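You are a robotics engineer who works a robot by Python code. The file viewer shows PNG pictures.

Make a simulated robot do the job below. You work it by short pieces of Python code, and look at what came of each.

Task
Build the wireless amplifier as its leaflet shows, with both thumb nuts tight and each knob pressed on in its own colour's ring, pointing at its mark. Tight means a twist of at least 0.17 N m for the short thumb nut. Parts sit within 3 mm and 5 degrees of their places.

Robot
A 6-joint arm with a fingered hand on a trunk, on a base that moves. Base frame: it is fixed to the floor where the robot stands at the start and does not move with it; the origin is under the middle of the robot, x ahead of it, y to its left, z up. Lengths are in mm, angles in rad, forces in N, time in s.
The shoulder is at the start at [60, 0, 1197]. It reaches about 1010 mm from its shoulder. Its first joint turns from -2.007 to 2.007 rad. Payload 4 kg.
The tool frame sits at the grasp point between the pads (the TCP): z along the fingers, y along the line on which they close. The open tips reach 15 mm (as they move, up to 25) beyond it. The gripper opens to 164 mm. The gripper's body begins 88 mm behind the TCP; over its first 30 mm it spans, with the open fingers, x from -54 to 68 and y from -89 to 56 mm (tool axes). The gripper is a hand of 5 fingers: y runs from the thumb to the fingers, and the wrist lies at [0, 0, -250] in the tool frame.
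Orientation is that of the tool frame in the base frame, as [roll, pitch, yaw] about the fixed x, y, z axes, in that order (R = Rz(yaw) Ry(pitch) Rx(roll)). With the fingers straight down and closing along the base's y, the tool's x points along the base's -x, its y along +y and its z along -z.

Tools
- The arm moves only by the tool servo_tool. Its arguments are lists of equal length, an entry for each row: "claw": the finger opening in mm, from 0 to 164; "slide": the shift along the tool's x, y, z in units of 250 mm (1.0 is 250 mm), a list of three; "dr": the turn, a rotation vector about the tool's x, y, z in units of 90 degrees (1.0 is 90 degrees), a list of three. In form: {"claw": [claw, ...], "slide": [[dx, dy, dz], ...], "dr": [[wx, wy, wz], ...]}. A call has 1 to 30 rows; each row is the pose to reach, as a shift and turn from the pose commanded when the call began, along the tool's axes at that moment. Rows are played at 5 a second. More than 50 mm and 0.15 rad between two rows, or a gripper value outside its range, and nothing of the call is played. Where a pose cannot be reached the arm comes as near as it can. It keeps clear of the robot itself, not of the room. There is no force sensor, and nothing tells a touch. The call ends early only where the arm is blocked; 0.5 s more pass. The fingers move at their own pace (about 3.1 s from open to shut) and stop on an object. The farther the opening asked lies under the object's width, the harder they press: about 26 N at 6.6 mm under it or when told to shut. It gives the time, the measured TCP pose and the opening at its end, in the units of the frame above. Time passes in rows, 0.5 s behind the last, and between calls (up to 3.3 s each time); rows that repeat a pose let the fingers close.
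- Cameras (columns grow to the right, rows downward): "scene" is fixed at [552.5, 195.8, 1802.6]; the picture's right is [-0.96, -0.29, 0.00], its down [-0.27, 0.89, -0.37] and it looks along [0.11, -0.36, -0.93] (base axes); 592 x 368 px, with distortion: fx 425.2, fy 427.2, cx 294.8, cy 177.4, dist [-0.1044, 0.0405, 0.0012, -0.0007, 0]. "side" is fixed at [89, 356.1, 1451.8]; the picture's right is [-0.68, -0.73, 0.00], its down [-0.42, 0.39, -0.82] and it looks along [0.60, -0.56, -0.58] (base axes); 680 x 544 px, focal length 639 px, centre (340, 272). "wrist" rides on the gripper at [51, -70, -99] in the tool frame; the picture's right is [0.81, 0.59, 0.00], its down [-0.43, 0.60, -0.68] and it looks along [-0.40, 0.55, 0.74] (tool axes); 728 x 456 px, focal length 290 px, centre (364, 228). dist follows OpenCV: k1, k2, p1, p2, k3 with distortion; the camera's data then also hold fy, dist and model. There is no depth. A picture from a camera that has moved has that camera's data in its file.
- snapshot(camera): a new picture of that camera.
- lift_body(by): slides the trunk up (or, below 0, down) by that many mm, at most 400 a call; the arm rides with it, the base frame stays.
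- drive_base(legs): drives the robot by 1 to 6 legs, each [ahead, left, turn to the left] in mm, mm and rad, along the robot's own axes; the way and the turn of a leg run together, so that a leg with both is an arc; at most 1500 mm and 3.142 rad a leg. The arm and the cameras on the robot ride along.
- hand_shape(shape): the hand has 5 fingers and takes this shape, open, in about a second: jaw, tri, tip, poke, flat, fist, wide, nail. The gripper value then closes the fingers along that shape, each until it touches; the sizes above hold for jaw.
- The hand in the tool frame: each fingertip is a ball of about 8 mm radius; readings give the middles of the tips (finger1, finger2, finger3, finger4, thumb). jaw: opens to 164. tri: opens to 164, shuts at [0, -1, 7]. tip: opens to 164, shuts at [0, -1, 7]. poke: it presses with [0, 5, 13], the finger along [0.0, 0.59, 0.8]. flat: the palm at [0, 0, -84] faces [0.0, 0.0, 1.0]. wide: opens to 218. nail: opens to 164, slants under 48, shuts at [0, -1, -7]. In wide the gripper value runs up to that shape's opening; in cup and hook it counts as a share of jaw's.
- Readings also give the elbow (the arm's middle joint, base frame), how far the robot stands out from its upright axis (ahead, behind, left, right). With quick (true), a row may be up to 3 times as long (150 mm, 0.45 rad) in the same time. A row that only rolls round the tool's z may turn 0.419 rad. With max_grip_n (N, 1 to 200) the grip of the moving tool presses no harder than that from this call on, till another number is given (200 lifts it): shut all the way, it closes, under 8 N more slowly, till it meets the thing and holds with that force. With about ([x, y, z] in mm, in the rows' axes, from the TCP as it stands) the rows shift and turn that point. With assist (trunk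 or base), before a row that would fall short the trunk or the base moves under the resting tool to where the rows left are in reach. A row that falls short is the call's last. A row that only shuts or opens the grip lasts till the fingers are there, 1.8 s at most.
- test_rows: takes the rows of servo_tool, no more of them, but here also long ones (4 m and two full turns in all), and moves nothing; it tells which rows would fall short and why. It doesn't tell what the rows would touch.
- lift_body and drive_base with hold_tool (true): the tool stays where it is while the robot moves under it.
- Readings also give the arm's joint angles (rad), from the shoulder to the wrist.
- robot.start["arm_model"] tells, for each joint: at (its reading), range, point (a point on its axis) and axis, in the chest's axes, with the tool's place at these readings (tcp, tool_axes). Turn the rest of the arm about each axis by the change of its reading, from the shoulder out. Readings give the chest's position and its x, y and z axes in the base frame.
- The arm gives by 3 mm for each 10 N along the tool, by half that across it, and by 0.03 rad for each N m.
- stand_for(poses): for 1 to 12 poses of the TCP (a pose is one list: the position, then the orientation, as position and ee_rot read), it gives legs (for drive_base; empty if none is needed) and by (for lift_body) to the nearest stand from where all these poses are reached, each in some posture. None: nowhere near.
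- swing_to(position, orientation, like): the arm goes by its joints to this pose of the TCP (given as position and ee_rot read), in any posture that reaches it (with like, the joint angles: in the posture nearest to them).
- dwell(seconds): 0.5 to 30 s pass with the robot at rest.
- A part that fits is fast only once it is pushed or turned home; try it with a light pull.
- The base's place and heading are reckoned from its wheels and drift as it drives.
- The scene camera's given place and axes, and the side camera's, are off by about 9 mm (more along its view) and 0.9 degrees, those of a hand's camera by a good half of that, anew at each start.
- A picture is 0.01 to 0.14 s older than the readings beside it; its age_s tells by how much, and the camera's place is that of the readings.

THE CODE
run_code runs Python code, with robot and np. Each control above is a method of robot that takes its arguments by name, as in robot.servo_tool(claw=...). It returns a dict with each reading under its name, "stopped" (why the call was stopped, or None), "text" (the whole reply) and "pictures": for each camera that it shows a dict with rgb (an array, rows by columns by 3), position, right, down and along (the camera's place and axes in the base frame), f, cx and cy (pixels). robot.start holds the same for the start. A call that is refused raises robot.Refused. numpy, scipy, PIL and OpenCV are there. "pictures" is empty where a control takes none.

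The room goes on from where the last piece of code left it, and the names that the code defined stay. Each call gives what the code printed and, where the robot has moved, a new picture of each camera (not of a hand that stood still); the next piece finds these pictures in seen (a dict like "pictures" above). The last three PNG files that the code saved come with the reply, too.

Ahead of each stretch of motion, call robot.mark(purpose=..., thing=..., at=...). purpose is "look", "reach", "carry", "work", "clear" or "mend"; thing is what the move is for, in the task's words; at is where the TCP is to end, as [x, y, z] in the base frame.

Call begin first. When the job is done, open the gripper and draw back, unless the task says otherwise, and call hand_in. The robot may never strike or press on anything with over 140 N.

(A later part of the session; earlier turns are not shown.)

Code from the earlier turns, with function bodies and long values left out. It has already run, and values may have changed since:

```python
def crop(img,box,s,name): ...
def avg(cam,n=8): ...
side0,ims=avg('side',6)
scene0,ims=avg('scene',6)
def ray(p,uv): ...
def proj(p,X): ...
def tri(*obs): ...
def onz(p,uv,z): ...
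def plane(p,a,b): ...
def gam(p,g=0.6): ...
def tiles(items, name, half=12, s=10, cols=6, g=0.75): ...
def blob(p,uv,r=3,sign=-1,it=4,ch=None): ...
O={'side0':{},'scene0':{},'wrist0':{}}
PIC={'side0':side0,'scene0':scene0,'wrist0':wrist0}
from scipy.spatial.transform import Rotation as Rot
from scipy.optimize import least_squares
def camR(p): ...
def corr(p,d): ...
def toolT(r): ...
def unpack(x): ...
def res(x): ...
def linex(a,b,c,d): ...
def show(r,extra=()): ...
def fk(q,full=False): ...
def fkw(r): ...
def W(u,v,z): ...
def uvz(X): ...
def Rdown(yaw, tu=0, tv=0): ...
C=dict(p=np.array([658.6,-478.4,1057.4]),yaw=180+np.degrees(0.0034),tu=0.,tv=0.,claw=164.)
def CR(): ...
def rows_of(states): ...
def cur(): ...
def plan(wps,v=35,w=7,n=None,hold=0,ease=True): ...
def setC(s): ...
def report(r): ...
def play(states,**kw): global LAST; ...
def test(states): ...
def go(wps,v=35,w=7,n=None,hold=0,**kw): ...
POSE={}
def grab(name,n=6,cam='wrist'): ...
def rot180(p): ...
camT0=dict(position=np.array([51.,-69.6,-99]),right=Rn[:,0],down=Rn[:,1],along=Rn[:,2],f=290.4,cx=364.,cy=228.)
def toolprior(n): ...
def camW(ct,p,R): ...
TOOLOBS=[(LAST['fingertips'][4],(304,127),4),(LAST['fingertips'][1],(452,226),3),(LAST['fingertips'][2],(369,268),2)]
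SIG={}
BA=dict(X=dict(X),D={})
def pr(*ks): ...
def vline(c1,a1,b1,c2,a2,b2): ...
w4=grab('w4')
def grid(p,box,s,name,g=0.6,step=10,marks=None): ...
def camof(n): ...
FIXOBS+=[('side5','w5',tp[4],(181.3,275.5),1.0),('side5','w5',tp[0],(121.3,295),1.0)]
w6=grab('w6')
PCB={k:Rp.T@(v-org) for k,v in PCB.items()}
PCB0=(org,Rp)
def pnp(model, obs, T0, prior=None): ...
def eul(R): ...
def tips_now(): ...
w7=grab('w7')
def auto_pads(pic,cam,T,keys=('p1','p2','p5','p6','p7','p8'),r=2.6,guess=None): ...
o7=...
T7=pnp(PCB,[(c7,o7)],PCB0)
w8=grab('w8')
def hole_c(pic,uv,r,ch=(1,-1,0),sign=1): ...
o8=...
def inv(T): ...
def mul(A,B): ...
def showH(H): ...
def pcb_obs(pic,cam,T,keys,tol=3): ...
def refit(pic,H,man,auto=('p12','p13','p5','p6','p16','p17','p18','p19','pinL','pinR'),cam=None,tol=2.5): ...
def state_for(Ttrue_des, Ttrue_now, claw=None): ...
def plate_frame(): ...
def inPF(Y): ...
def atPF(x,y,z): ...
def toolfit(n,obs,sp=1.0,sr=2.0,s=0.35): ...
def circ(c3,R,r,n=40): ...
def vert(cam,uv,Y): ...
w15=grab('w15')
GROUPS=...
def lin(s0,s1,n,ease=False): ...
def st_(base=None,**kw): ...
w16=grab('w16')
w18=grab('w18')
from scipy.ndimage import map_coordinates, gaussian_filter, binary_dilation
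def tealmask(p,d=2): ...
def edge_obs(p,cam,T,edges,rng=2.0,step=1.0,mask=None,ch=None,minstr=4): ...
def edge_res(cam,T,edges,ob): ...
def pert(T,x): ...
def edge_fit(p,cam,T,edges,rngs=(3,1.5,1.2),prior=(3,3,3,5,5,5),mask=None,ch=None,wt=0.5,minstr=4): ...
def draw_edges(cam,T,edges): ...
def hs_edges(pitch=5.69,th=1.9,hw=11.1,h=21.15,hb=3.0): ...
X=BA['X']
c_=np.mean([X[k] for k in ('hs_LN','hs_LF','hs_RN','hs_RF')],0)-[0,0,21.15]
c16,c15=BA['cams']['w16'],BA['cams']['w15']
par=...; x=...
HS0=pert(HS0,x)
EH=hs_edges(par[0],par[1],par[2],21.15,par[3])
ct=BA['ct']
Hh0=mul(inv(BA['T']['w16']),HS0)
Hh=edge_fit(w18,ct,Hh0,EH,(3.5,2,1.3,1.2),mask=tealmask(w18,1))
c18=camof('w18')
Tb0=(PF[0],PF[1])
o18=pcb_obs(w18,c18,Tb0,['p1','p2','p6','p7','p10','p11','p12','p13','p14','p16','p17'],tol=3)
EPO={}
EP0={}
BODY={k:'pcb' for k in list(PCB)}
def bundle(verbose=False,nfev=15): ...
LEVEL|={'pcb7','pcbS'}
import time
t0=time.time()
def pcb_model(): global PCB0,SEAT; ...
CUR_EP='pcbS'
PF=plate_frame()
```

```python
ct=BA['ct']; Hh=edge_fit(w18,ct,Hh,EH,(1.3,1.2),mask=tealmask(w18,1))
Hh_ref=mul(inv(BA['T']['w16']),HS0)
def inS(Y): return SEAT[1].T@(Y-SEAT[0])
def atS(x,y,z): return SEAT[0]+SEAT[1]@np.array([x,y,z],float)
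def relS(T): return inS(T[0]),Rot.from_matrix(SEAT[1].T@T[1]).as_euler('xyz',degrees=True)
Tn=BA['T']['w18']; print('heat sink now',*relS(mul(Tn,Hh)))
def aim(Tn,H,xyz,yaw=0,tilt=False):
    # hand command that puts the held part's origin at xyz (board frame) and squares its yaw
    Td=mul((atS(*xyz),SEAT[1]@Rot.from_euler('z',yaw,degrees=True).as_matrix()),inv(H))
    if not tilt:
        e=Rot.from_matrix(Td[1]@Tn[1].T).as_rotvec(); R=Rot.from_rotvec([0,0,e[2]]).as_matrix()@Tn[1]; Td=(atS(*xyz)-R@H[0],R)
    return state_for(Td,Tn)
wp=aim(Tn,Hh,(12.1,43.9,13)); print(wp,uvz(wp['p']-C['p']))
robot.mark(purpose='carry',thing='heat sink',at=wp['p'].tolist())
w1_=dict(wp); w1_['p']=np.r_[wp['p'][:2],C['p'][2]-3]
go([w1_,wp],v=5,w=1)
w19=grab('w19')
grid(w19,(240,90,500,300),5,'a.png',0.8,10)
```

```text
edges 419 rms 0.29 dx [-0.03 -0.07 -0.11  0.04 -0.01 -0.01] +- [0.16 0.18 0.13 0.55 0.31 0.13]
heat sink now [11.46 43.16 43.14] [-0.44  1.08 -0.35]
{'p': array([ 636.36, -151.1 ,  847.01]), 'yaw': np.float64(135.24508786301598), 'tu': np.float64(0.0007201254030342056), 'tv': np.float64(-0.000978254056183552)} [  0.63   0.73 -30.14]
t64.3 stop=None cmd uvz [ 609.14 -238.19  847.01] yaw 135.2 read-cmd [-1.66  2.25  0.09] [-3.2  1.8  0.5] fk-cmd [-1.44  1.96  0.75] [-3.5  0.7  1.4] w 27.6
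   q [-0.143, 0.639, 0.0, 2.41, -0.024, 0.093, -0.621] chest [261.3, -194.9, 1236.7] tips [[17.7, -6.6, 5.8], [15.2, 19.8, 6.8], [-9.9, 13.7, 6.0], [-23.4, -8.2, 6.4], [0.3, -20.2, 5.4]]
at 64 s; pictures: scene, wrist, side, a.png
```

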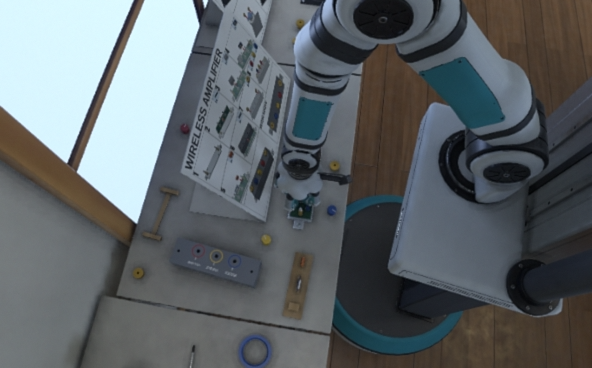

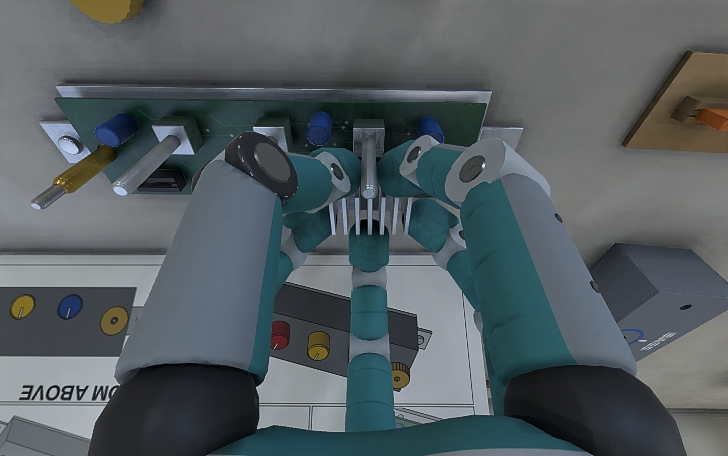

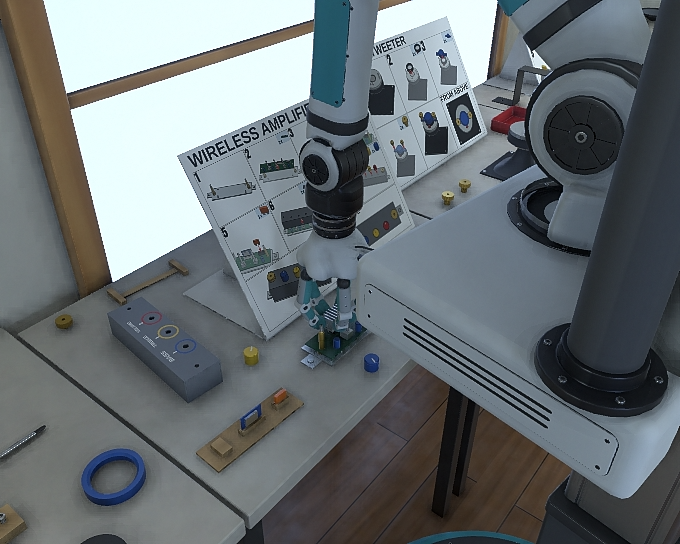

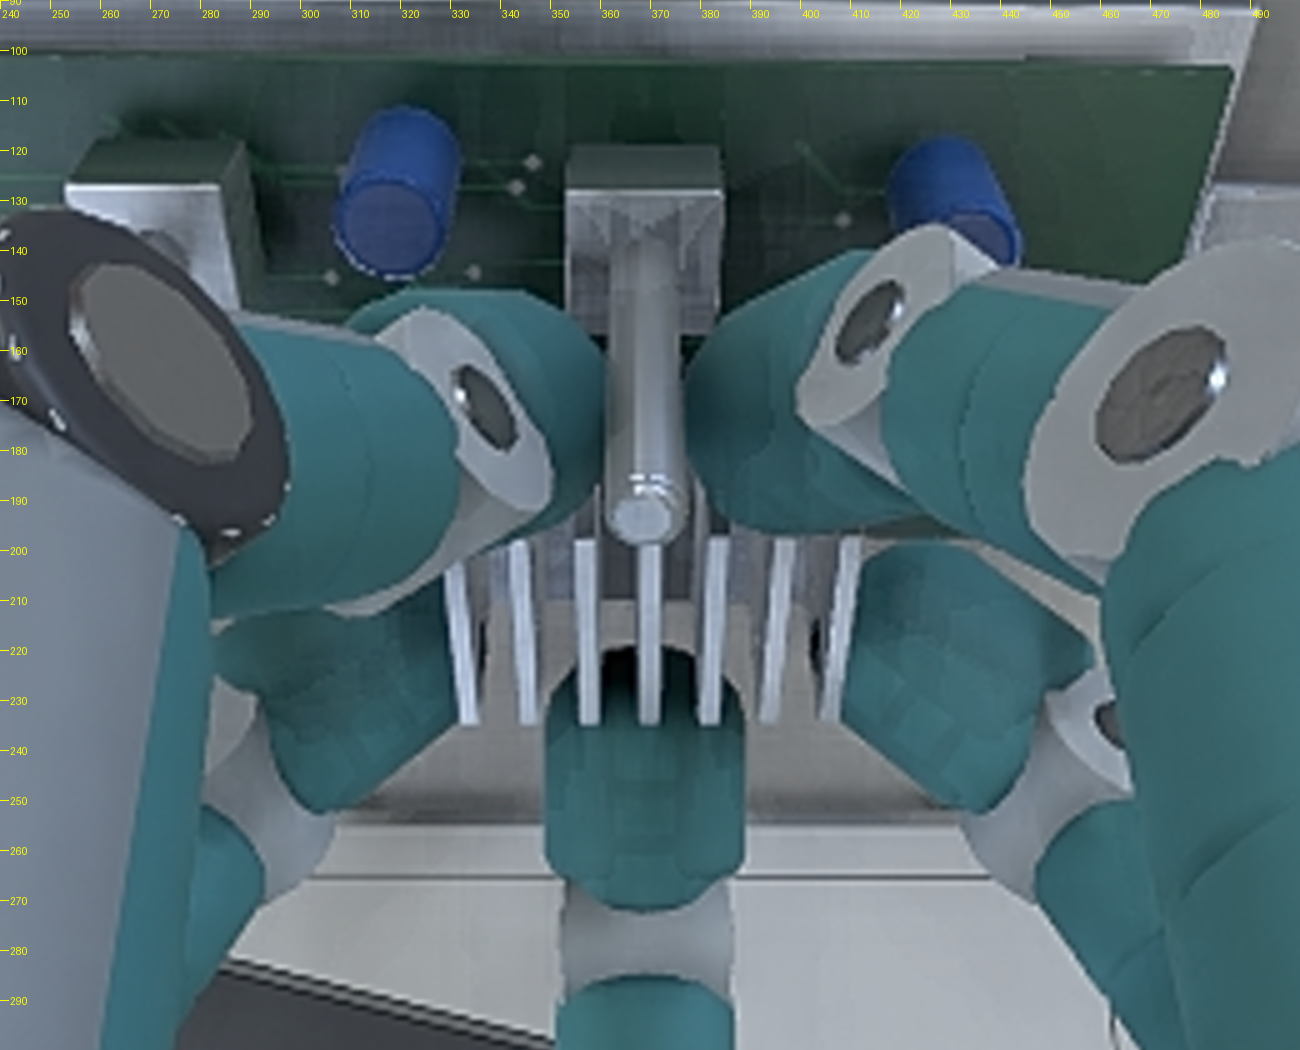

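```python
PADS=['p%d'%i for i in (1,2,5,6,7,8,9,10,11,12,13,14,15,16,17,18,19)]
def pcb_edges():
    E=[((-26.05,-96,0),(-26.05,96,0),0),((26.05,-96,0),(26.05,96,0),0),((-25,96.75,0),(25,96.75,0),0),((-25,-96.75,0),(25,-96.75,0),0)]
    return E
def board_view(n,man={},pads=PADS,tol=2.5,sp=0.8,sr=2.0,show=None):
    # tool pose from the seated board's features in picture n
    p=PIC[n]; p0,R0=toolprior(n); c=camW(BA['ct'],p0,R0); m=tealmask(p,3)
    def T(x): return p0+x[:3],Rot.from_rotvec(x[3:]/1000).as_matrix()@R0
    x=np.zeros(6); gray=p['rgb'].astype(float).mean(2)
    for tl in (tol+1,1.0):
        c=camW(BA['ct'],*T(x)); o={}
        for k in pads:
            uv=proj(c,atS(*PCB[k]))
            if not(8<uv[0]<720 and 8<uv[1]<448) or m[int(uv[1]),int(uv[0])]: continue
            b=blob(p,uv,2.4,1,it=6)
            if not np.all(np.isfinite(b)) or np.linalg.norm(b-uv)>tl: continue
            i,j=int(b[1]),int(b[0]); ring=p['rgb'][i-4:i+5,j-4:j+5].reshape(-1,3).astype(float); md=np.median(ring,0)
            if gray[i,j]-md.mean()>12 and md[1]>md[0]*1.08: o[k]=b
        o.update(man)
        if not o: break
        def f(x): return np.r_[(np.atleast_2d(proj(camW(BA['ct'],*T(x)),[atS(*PCB[k]) for k in o]))-np.array(list(o.values()))).ravel()/0.25,x[:3]/sp,x[3:]/sr]
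        so=least_squares(f,x,loss='soft_l1',f_scale=1.5); x=so.x
    print({k:tuple((so.fun[2*i:2*i+2]*.25).round(1).tolist()) for i,k in enumerate(o)})
    Tt=T(x); print('true-cmd',uvz(Tt[0]-POSE[n]['cmd'][:3]),(Rot.from_matrix(Tt[1]@Rdown(*POSE[n]['cmd'][3:6]).T).as_rotvec()*1000).round(1))
    return Tt,o
import warnings; warnings.filterwarnings('ignore')
c=camof('w19')
tiles([(k,w19,proj(c,atS(*PCB[k]))) for k in ('shaft1','shaft3','pot1b','pot3a','pot3b','pot3c','pcbRN','pcbLN','cap3')]+[(k,w19,proj(c,BA['X'][k])) for k in ('postF','plNR','plFR')],'b.png',half=8,s=11,cols=6,g=0.8)
Tn,o=board_view('w19')
Hh19=edge_fit(w19,ct,Hh,EH[:28]+EH[31:],(2,1.3,1.2),mask=tealmask(w19,1),prior=(1,1,1,1,1,2))
print('heat sink now',*relS(mul(Tn,Hh19)))
```

```text
{}
true-cmd [-1.04  1.74 -0.11] [-3.3  1.7  1.4]
edges 406 rms 0.28 dx [ 0.2   0.1   0.16  0.29 -0.18  0.97] +- [0.14 0.15 0.12 0.43 0.31 0.13]
heat sink now [12.39 44.61 12.72] [-0.19  0.86  1.01]
at 64 s; pictures: b.png
```

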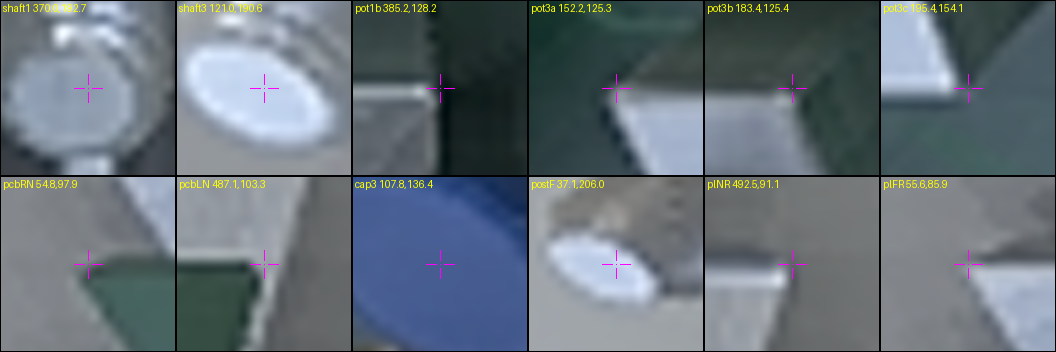

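```python
_tm=tealmask
def board_view(n,man={},pads=PADS,tol=2.5,sp=0.8,sr=2.0):
    p=PIC[n]; p0,R0=toolprior(n)
    def T(x): return p0+x[:3],Rot.from_rotvec(x[3:]/1000).as_matrix()@R0
    x=np.zeros(6); red=p['rgb'][...,0].astype(float)
    def solve(o,x):
        def f(x): return np.r_[(np.atleast_2d(proj(camW(BA['ct'],*T(x)),[atS(*PCB[k]) for k in o]))-np.array(list(o.values()))).ravel()/0.25,x[:3]/sp,x[3:]/sr]
        return least_squares(f,x,loss='soft_l1',f_scale=1.5)
    if man: x=solve(man,x).x; tol=0.5
    for tl in (tol+1,1.0):
        c=camW(BA['ct'],*T(x)); o={}
        for k in pads:
            uv=proj(c,atS(*PCB[k]))
            if not(8<uv[0]<720 and 8<uv[1]<448): continue
            b=blob(p,uv,2.4,1,it=6,ch=(1,0,0))
            if not np.all(np.isfinite(b)) or np.linalg.norm(b-uv)>tl: continue
            i,j=int(b[1]),int(b[0]); md=np.median(p['rgb'][i-4:i+5,j-4:j+5].reshape(-1,3).astype(float),0)
            if red[i,j]-md[0]>12 and md[1]>md[0]*1.05: o[k]=b
        o.update(man)
        if not o: break
        so=solve(o,x); x=so.x
    print({k:tuple((so.fun[2*i:2*i+2]*.25).round(1).tolist()) for i,k in enumerate(o)})
    Tt=T(x); print('true-cmd',uvz(Tt[0]-POSE[n]['cmd'][:3]),(Rot.from_matrix(Tt[1]@Rdown(*POSE[n]['cmd'][3:6]).T).as_rotvec()*1000).round(1))
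    return Tt,o
Tn,o=board_view('w19',dict(shaft1=(368.4,193.7),shaft3=(120.3,191.0),pot1b=(384.9,128.0),pot3a=(151.3,125.8),pot3b=(183.4,126),pot3c=(194.5,154.9),pcbRN=(53.7,98.1),pcbLN=(486.9,103.1)))
print('heat sink now',*relS(mul(Tn,Hh19)))
```

```text
{'p1': (-0.1, 0.1), 'p2': (-0.1, 0.1), 'p9': (-0.5, -0.8), 'p10': (0.1, 0.0), 'p12': (-0.1, 0.1), 'p13': (-0.2, -0.0), 'p16': (-0.0, -0.1), 'shaft1': (1.2, -0.3), 'shaft3': (-0.1, 0.3), 'pot1b': (-0.0, 0.5), 'pot3a': (0.3, -0.1), 'pot3b': (-0.6, -0.2), 'pot3c': (0.3, -0.4), 'pcbRN': (0.2, 0.1), 'pcbLN': (0.1, 0.5)}
true-cmd [-1.09  1.87 -0.4 ] [-3.   1.1  1.2]
heat sink now [12.35 44.75 12.43] [-0.18  0.83  1.  ]
at 64 s; pictures: none, as the robot has not moved
```

```python
Hh=Hh19
d=SEAT[1]@np.array([-0.2,-0.65,0])
robot.mark(purpose='carry',thing='heat sink',at=(C['p']+d+[0,0,-8.5]).tolist())
a=st_(d=d+[0,0,-1.5],yaw=C['yaw']-0.9); b=st_(a,d=[0,0,-7])
play(lin(cur(),a,2)+lin(a,b,5))
w20=grab('w20')
c=camof('w20')
tiles([(k,w20,proj(c,atS(*PCB[k]))) for k in ('shaft1','shaft3','pot1b','pot3a','pot3b','pot3c','pcbRN','pcbLN')],'b.png',half=8,s=11,cols=8,g=0.8)
Tn,o=board_view('w20')
Hh20=edge_fit(w20,ct,Hh,EH[:28]+EH[31:],(3,2,1.3,1.2),mask=tealmask(w20,1),prior=(1,1,1,1,1,2))
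print('heat sink now',*relS(mul(Tn,Hh20)))
grid(w20,(240,90,500,300),5,'a.png',0.8,10,draw_edges(ct,Hh20,EH))
```

```text
t66.1 stop=None cmd uvz [ 608.94 -238.84  838.51] yaw 134.3 read-cmd [-0.66  0.77 -1.31] [-5.3  4.   5.2] fk-cmd [-2.15  1.35  0.76] [-5.1  3.4  5.1] w 28.3
   q [-0.14, 0.668, 0.0, 2.4, -0.044, 0.077, -0.592] chest [261.3, -194.9, 1236.7] tips [[17.7, -6.6, 5.8], [14.6, 19.6, 6.7], [-10.0, 13.6, 7.1], [-23.4, -8.2, 6.4], [0.3, -20.2, 5.4]]
Traceback (most recent call last):
  File "code55", line 10, in <module>
    Tn,o=board_view('w20')
         ~~~~~~~~~~^^^^^^^
  File "code54", line 16, in board_view
    b=blob(p,uv,2.4,1,it=6,ch=(1,0,0))
  File "code7", line 22, in blob
    x0,y0=int(u-r-3),int(v-r-3); n=int(2*r+8)
          ~~~^^^^^^^
ValueError: cannot convert float NaN to integer
at 66 s; pictures: scene, wrist, side, b.png
```

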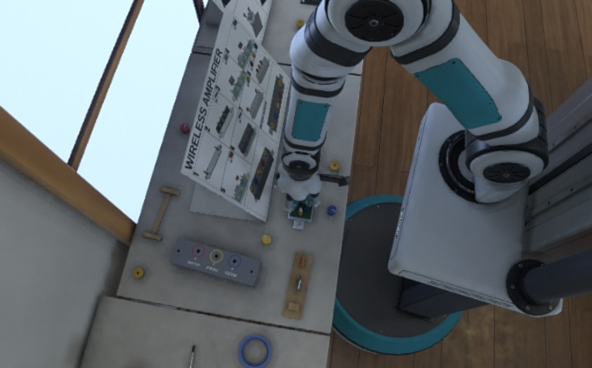

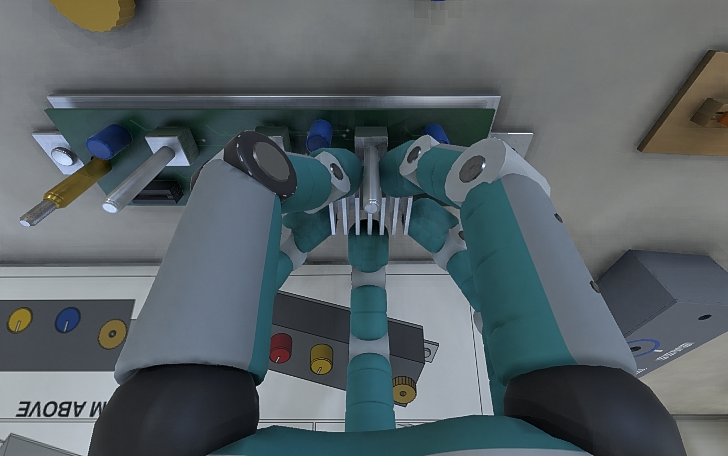

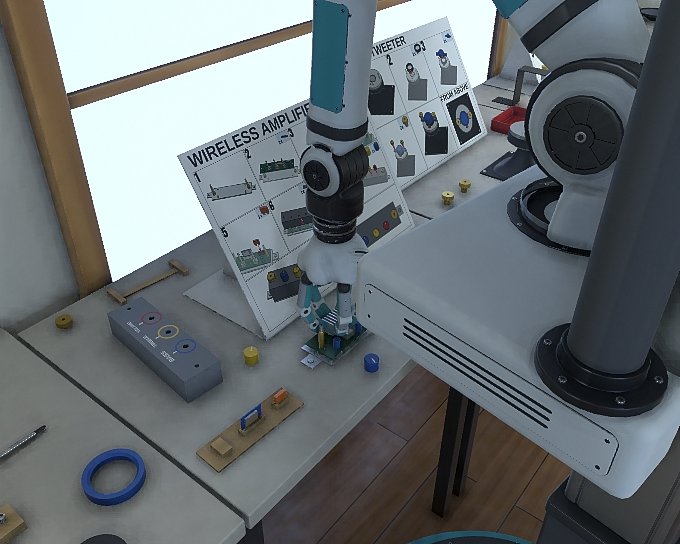

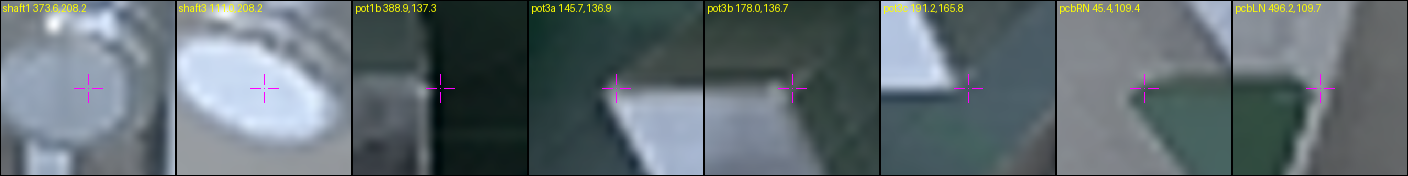

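```python
_blob=blob
def blob(p,uv,r=3,sign=-1,it=4,ch=None):
    try: return _blob(p,uv,r,sign,it,ch)
    except Exception: return (np.nan,np.nan)
Tn,o=board_view('w20',dict(shaft1=(371.3,208.6),shaft3=(109.9,208.3),pot1b=(388.1,137),pot3a=(144.5,137),pot3b=(177.3,136.8),pot3c=(190.3,166),pcbRN=(43.8,109.7),pcbLN=(495.2,109.6)))
Hh20=edge_fit(w20,ct,Hh,EH[:28]+EH[31:],(3,2,1.3,1.2),mask=tealmask(w20,1),prior=(1,1,1,1,1,2))
print('heat sink now',*relS(mul(Tn,Hh20)))
grid(w20,(300,110,440,250),9,'a.png',0.8,10,draw_edges(ct,Hh20,EH))
```

```text
{'p1': (-0.0, 0.2), 'p11': (-0.6, -0.4), 'p12': (0.1, 0.3), 'p13': (-0.0, 0.3), 'p18': (-0.4, 0.4), 'p19': (-0.2, -0.1), 'shaft1': (1.3, -0.3), 'shaft3': (-0.1, 0.2), 'pot1b': (-0.0, 0.2), 'pot3a': (0.1, -0.0), 'pot3b': (-0.3, -0.1), 'pot3c': (0.0, -0.1), 'pcbRN': (0.4, -0.2), 'pcbLN': (0.3, -0.2)}
true-cmd [-0.97  1.27 -0.31] [-5.   2.2  3.9]
edges 400 rms 0.26 dx [-0.04 -0.06 -0.09 -0.2   0.15 -0.44] +- [0.14 0.17 0.12 0.42 0.3  0.13]
heat sink now [12.2  43.36  4.11] [-0.49  1.05 -0.18]
at 66 s; pictures: a.png
```

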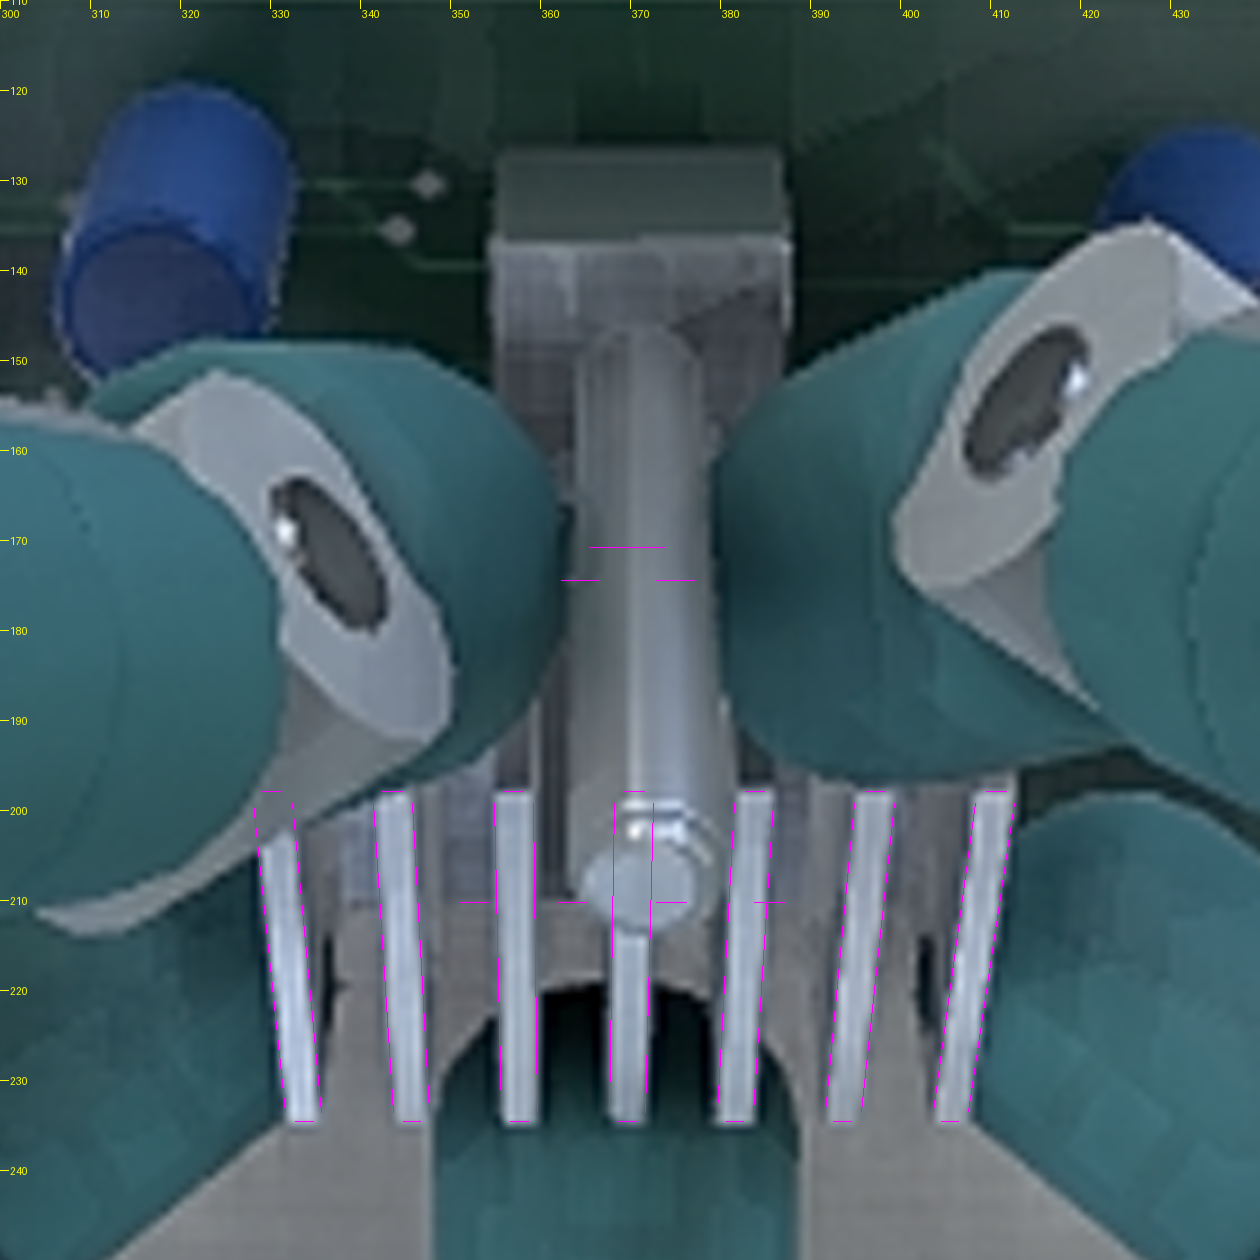

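```python
Hh=Hh20
robot.mark(purpose='work',thing='heat sink',at=(C['p']+[0,0,-7]).tolist())
b=st_(d=SEAT[1]@np.array([0,0.25,-7.0]))
play(lin(cur(),b,6)+[b])
w21=grab('w21')
c=camof('w21')
tiles([(k,w21,proj(c,atS(*PCB[k]))) for k in ('shaft1','shaft3','pot1b','pot3a','pot3b','pot3c','pcbRN','pcbLN')],'b.png',half=8,s=11,cols=8,g=0.8)
Hh21=edge_fit(w21,ct,Hh,EH[:28]+EH[31:],(3,2,1.3,1.2),mask=tealmask(w21,1),prior=(1,1,1,1,1,2))
grid(w21,(300,110,440,250),9,'a.png',0.8,10,draw_edges(ct,Hh21,EH))
```

```text
t68.0 stop=None cmd uvz [ 608.94 -238.59  831.51] yaw 134.3 read-cmd [-1.35  2.03  4.29] [-3.2  7.5  4.2] fk-cmd [-2.4   0.61  4.34] [-4.3  8.9  5.2] w 28.8
   q [-0.14, 0.679, 0.0, 2.393, -0.023, 0.079, -0.613] chest [261.2, -195.8, 1236.0] tips [[17.4, -6.5, 3.4], [14.0, 20.7, 6.0], [-10.8, 14.1, 6.1], [-23.5, -7.3, 6.1], [-0.6, -18.7, 4.9]]
edges 375 rms 0.29 dx [-0.91  0.79 -0.38  0.36 -0.73  0.09] +- [0.14 0.16 0.12 0.42 0.33 0.15]
at 68 s; pictures: scene, wrist, side, b.png, a.png
```

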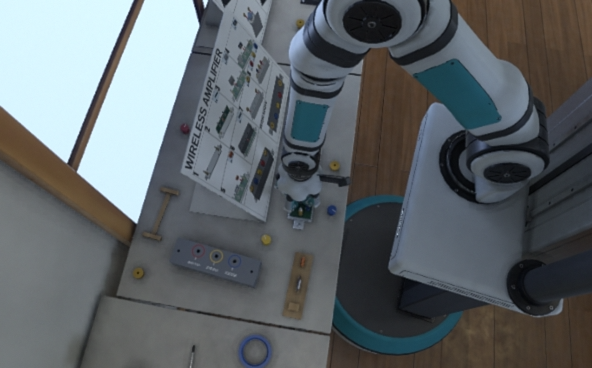

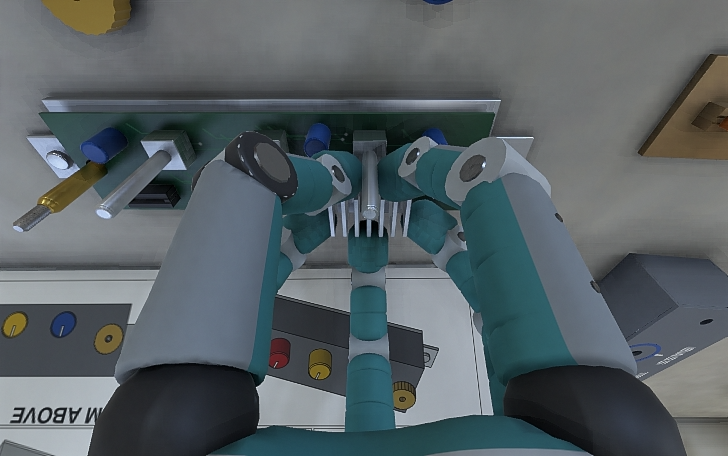

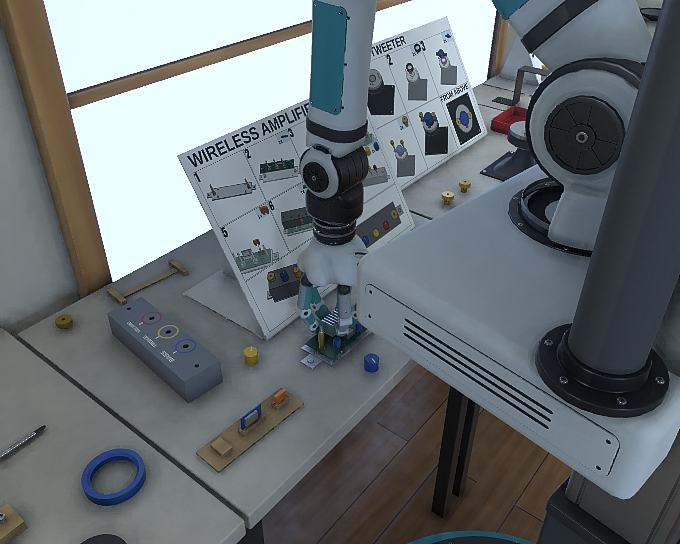

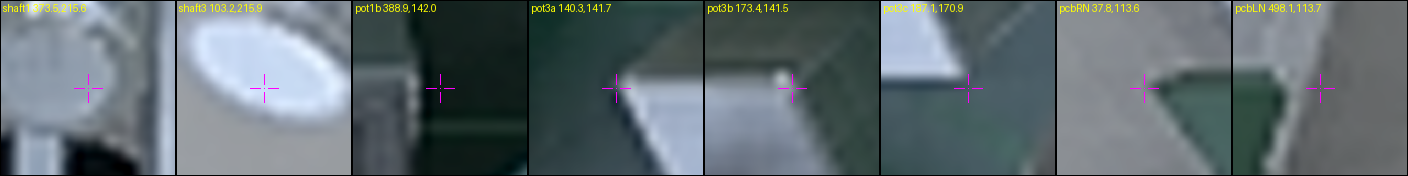

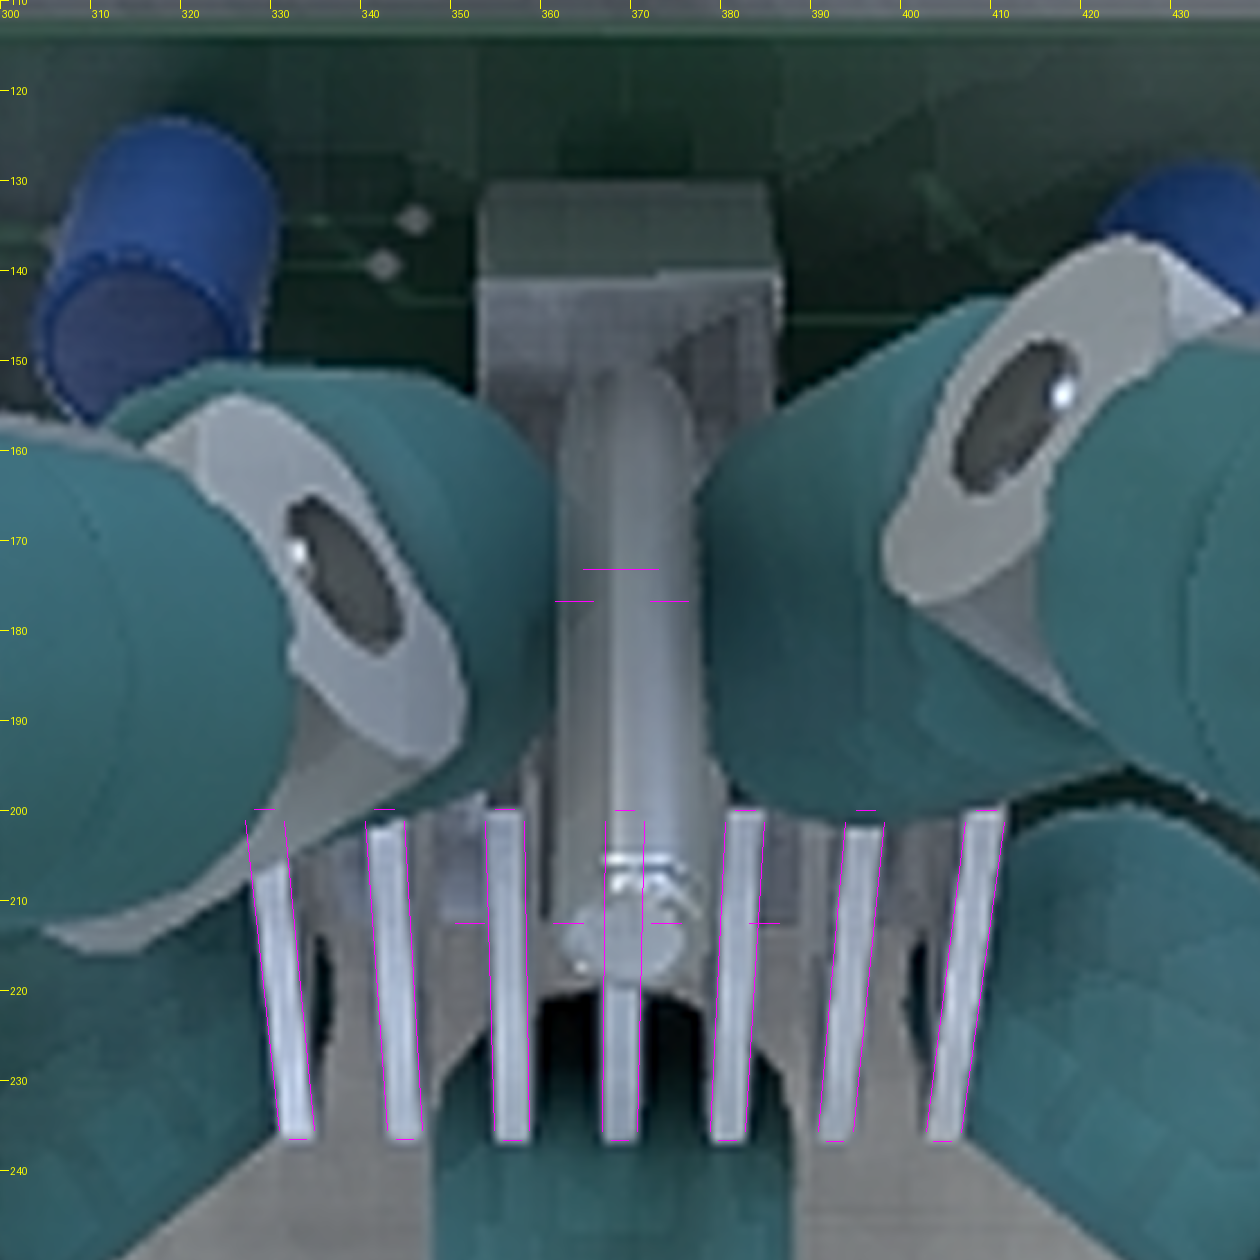

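```python
Tn,o=board_view('w21',dict(shaft1=(369.6,214.3),shaft3=(103.7,213.9),pot1b=(386.8,140.2),pot3a=(140.6,141),pot3b=(173.1,140.8),pot3c=(186.8,170),pcbRN=(38.2,113.3),pcbLN=(495,112.4)),sp=2)
print('heat sink now',*relS(mul(Tn,Hh21))); print(PCB['chipLF'])
```

```text
{'p1': (0.0, 0.3), 'p10': (0.3, 0.8), 'p12': (-0.2, -0.2), 'p13': (-0.2, -0.2), 'p19': (-0.1, -0.0), 'shaft1': (1.2, -0.7), 'shaft3': (-0.0, 0.3), 'pot1b': (-0.2, 0.6), 'pot3a': (-0.4, -0.1), 'pot3b': (-0.1, -0.2), 'pot3c': (-0.1, -0.2), 'pcbRN': (0.5, -0.1), 'pcbLN': (0.1, 0.2)}
true-cmd [-1.42  1.67  4.25] [-4.   6.2  3.5]
heat sink now [12.84 43.78  2.04] [-0.04  0.54 -0.12]
[20.62 52.72  1.74]
at 68 s; pictures: none, as the robot has not moved
```

```python
robot.mark(purpose='work',thing='heat sink',at=(C['p']+[0,0,7.5]).tolist())
b=st_(d=[0,0,7.5]); play(lin(cur(),b,3))
w22=grab('w22')
c=camof('w22')
tiles([(k,w22,proj(c,atS(*PCB[k]))) for k in ('shaft1','shaft3','pot1b','pot3a','pot3b','pot3c','pcbRN','pcbLN')]+[(k,w22,proj(c,BA['X'][k])) for k in ('postF','plNR','plFR','lfA','cov_h2')],'b.png',half=8,s=11,cols=8,g=0.8)
Hh22=edge_fit(w22,ct,Hh,EH[:28]+EH[31:],(3,2,1.3,1.2),mask=tealmask(w22,1),prior=(1,1,1,1,1,2))
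print('heat sink now',*relS(mul(toolprior('w22'),Hh22)))
grid(w22,(300,110,440,250),9,'a.png',0.8,10,draw_edges(ct,Hh22,EH))
```

```text
t69.1 stop=None cmd uvz [ 608.94 -238.59  839.01] yaw 134.3 read-cmd [-1.54  2.16 -0.81] [-2.5  1.2 -1.8] fk-cmd [-0.71  1.37  0.34] [-2.4 -0.3 -2.8] w 28.6
   q [-0.14, 0.665, 0.0, 2.403, -0.017, 0.073, -0.611] chest [262.5, -195.0, 1236.0] tips [[17.8, -7.0, 5.6], [14.3, 20.0, 7.2], [-11.2, 13.7, 5.5], [-23.5, -7.3, 6.1], [-0.6, -18.7, 4.9]]
edges 419 rms 0.28 dx [-0.69  0.48  0.49 -0.45 -2.67  0.17] +- [0.18 0.23 0.12 0.55 0.45 0.14]
heat sink now [13.3  43.56  4.19] [-0.8  -1.71 -0.31]
at 69 s; pictures: scene, wrist, side, b.png, a.png
```

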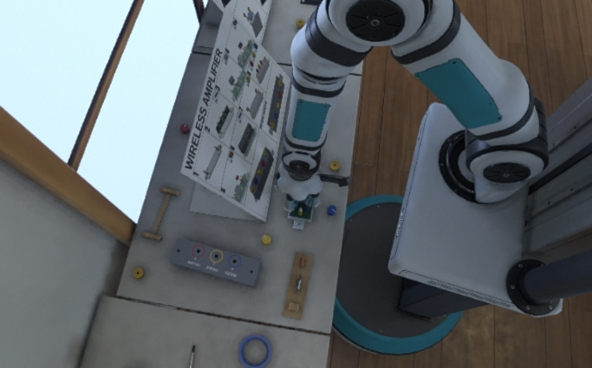

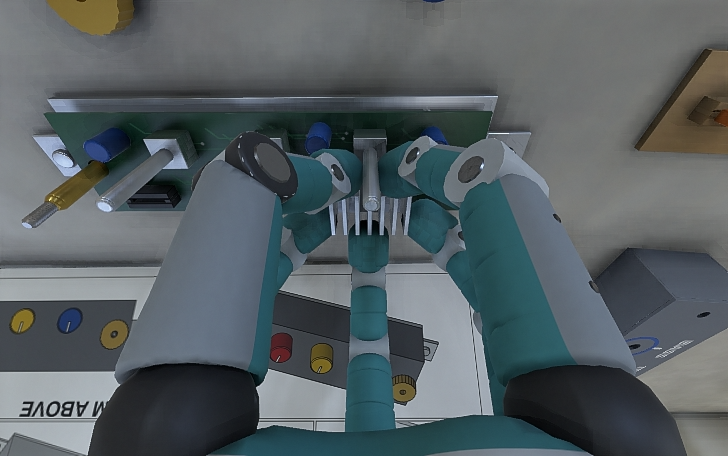

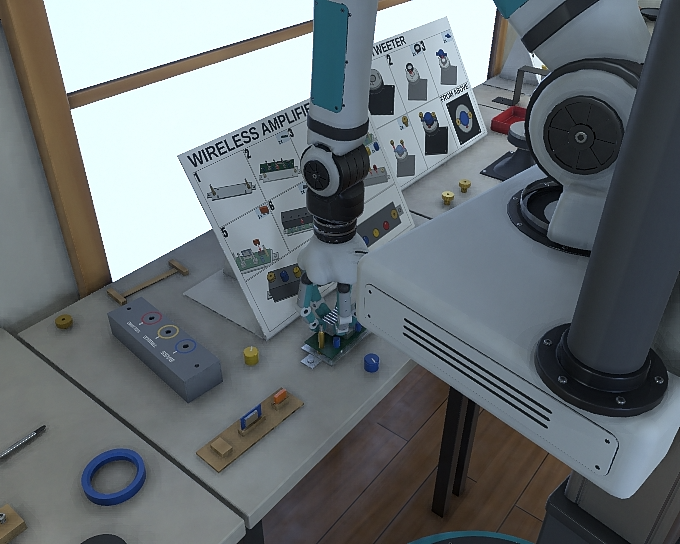

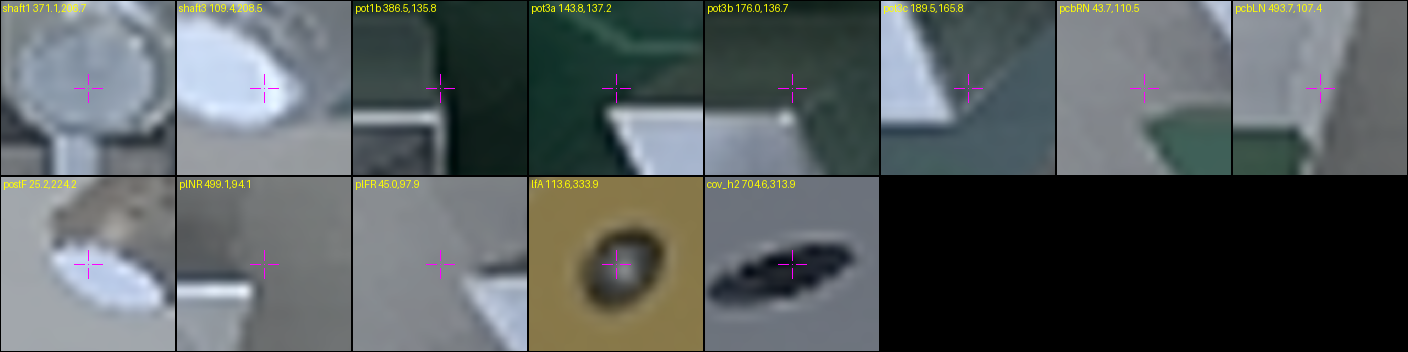

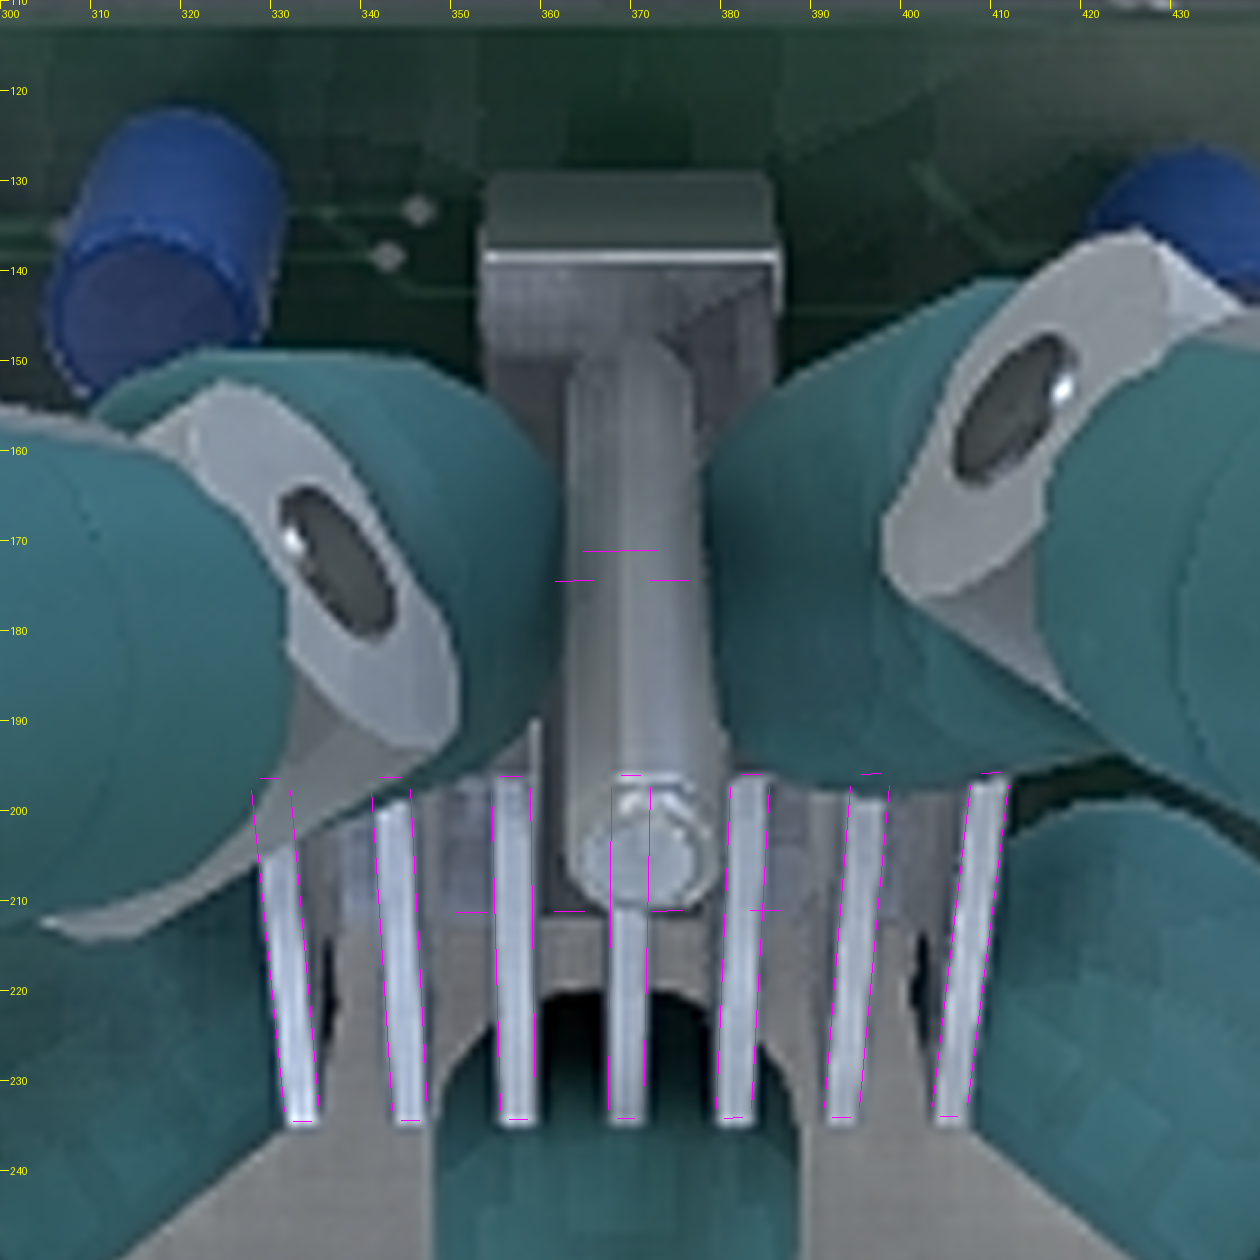

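```python
man=dict(shaft1=(371,205.2),shaft3=(105.5,206.8),pot1b=(386.9,138),pot3a=(142.7,139),pot3b=(176.2,139),pot3c=(188.4,169),pcbRN=(43.3,112.4),pcbLN=(492.7,111),p12=blob(w22,(346.3,133.3),2.4,1),p13=blob(w22,(343,138.4),2.4,1))
Hb=pnp(PCB,[(ct,man)],mul(inv(toolprior('w22')),SEAT)); Tr=mul(inv(Hb),Hh22); print('heat sink on board',Tr[0],Rot.from_matrix(Tr[1]).as_euler('xyz',degrees=True)); print('board',*relS(mul(toolprior('w22'),Hb)))
pr('bt_L','bt_R','can_L','can_R','fu_LN','fu_RN','fu_LF','fu_RF')
c7=BA['cams']['w7']; T7=mul(BA['T']['pcb7'],PCB0); c4=BA['cams']['w4']; c5=BA['cams']['w5']
def onb(cam,T,uv,z): return T[1].T@(onz(cam,uv,T[0][2]+z)-T[0])
print('white top',[onb(c4,PCB0,uv,7.6) for uv in ((403.8,159.6),(411.6,169.8),(464.1,138))])
grid(w7,(385,165,505,245),11,'a.png',0.5,10)
grid(w6,(325,180,515,325),7,'b.png',0.45,10)
grid(w18,(155,135,225,175),18,'c.png',0.5,5)
```

```text
pnp res [ 0.9  0.2 -0.5  0.3 -0.3  0.2  0.6 -0.  -0.5 -0.4  0.1 -0.7  0.3  0.4 -0.2  0.2 -0.1 -0.2 -0.2 -0.2]
heat sink on board [12.05 43.68  2.25] [-0.5   1.19 -0.02]
board [ 1.16 -0.08  1.56] [-0.3  -2.91 -0.28]
bt_L [575.02  -9.75 830.72]
bt_R [573.97 -44.1  830.74]
can_L [570.64 -14.34 828.09]
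can_R [569.84 -34.45 828.05]
fu_LN [570.97 -69.74 823.39]
fu_RN [570.27 -87.33 823.39]
fu_LF [575.63 -69.66 823.41]
fu_RF [574.96 -87.95 823.41]
white top [array([  9.82, -39.2 ,   7.6 ]), array([ 19.55, -38.92,   7.6 ]), array([19.08, -1.15,  7.6 ])]
at 69 s; pictures: a.png, b.png, c.png
```

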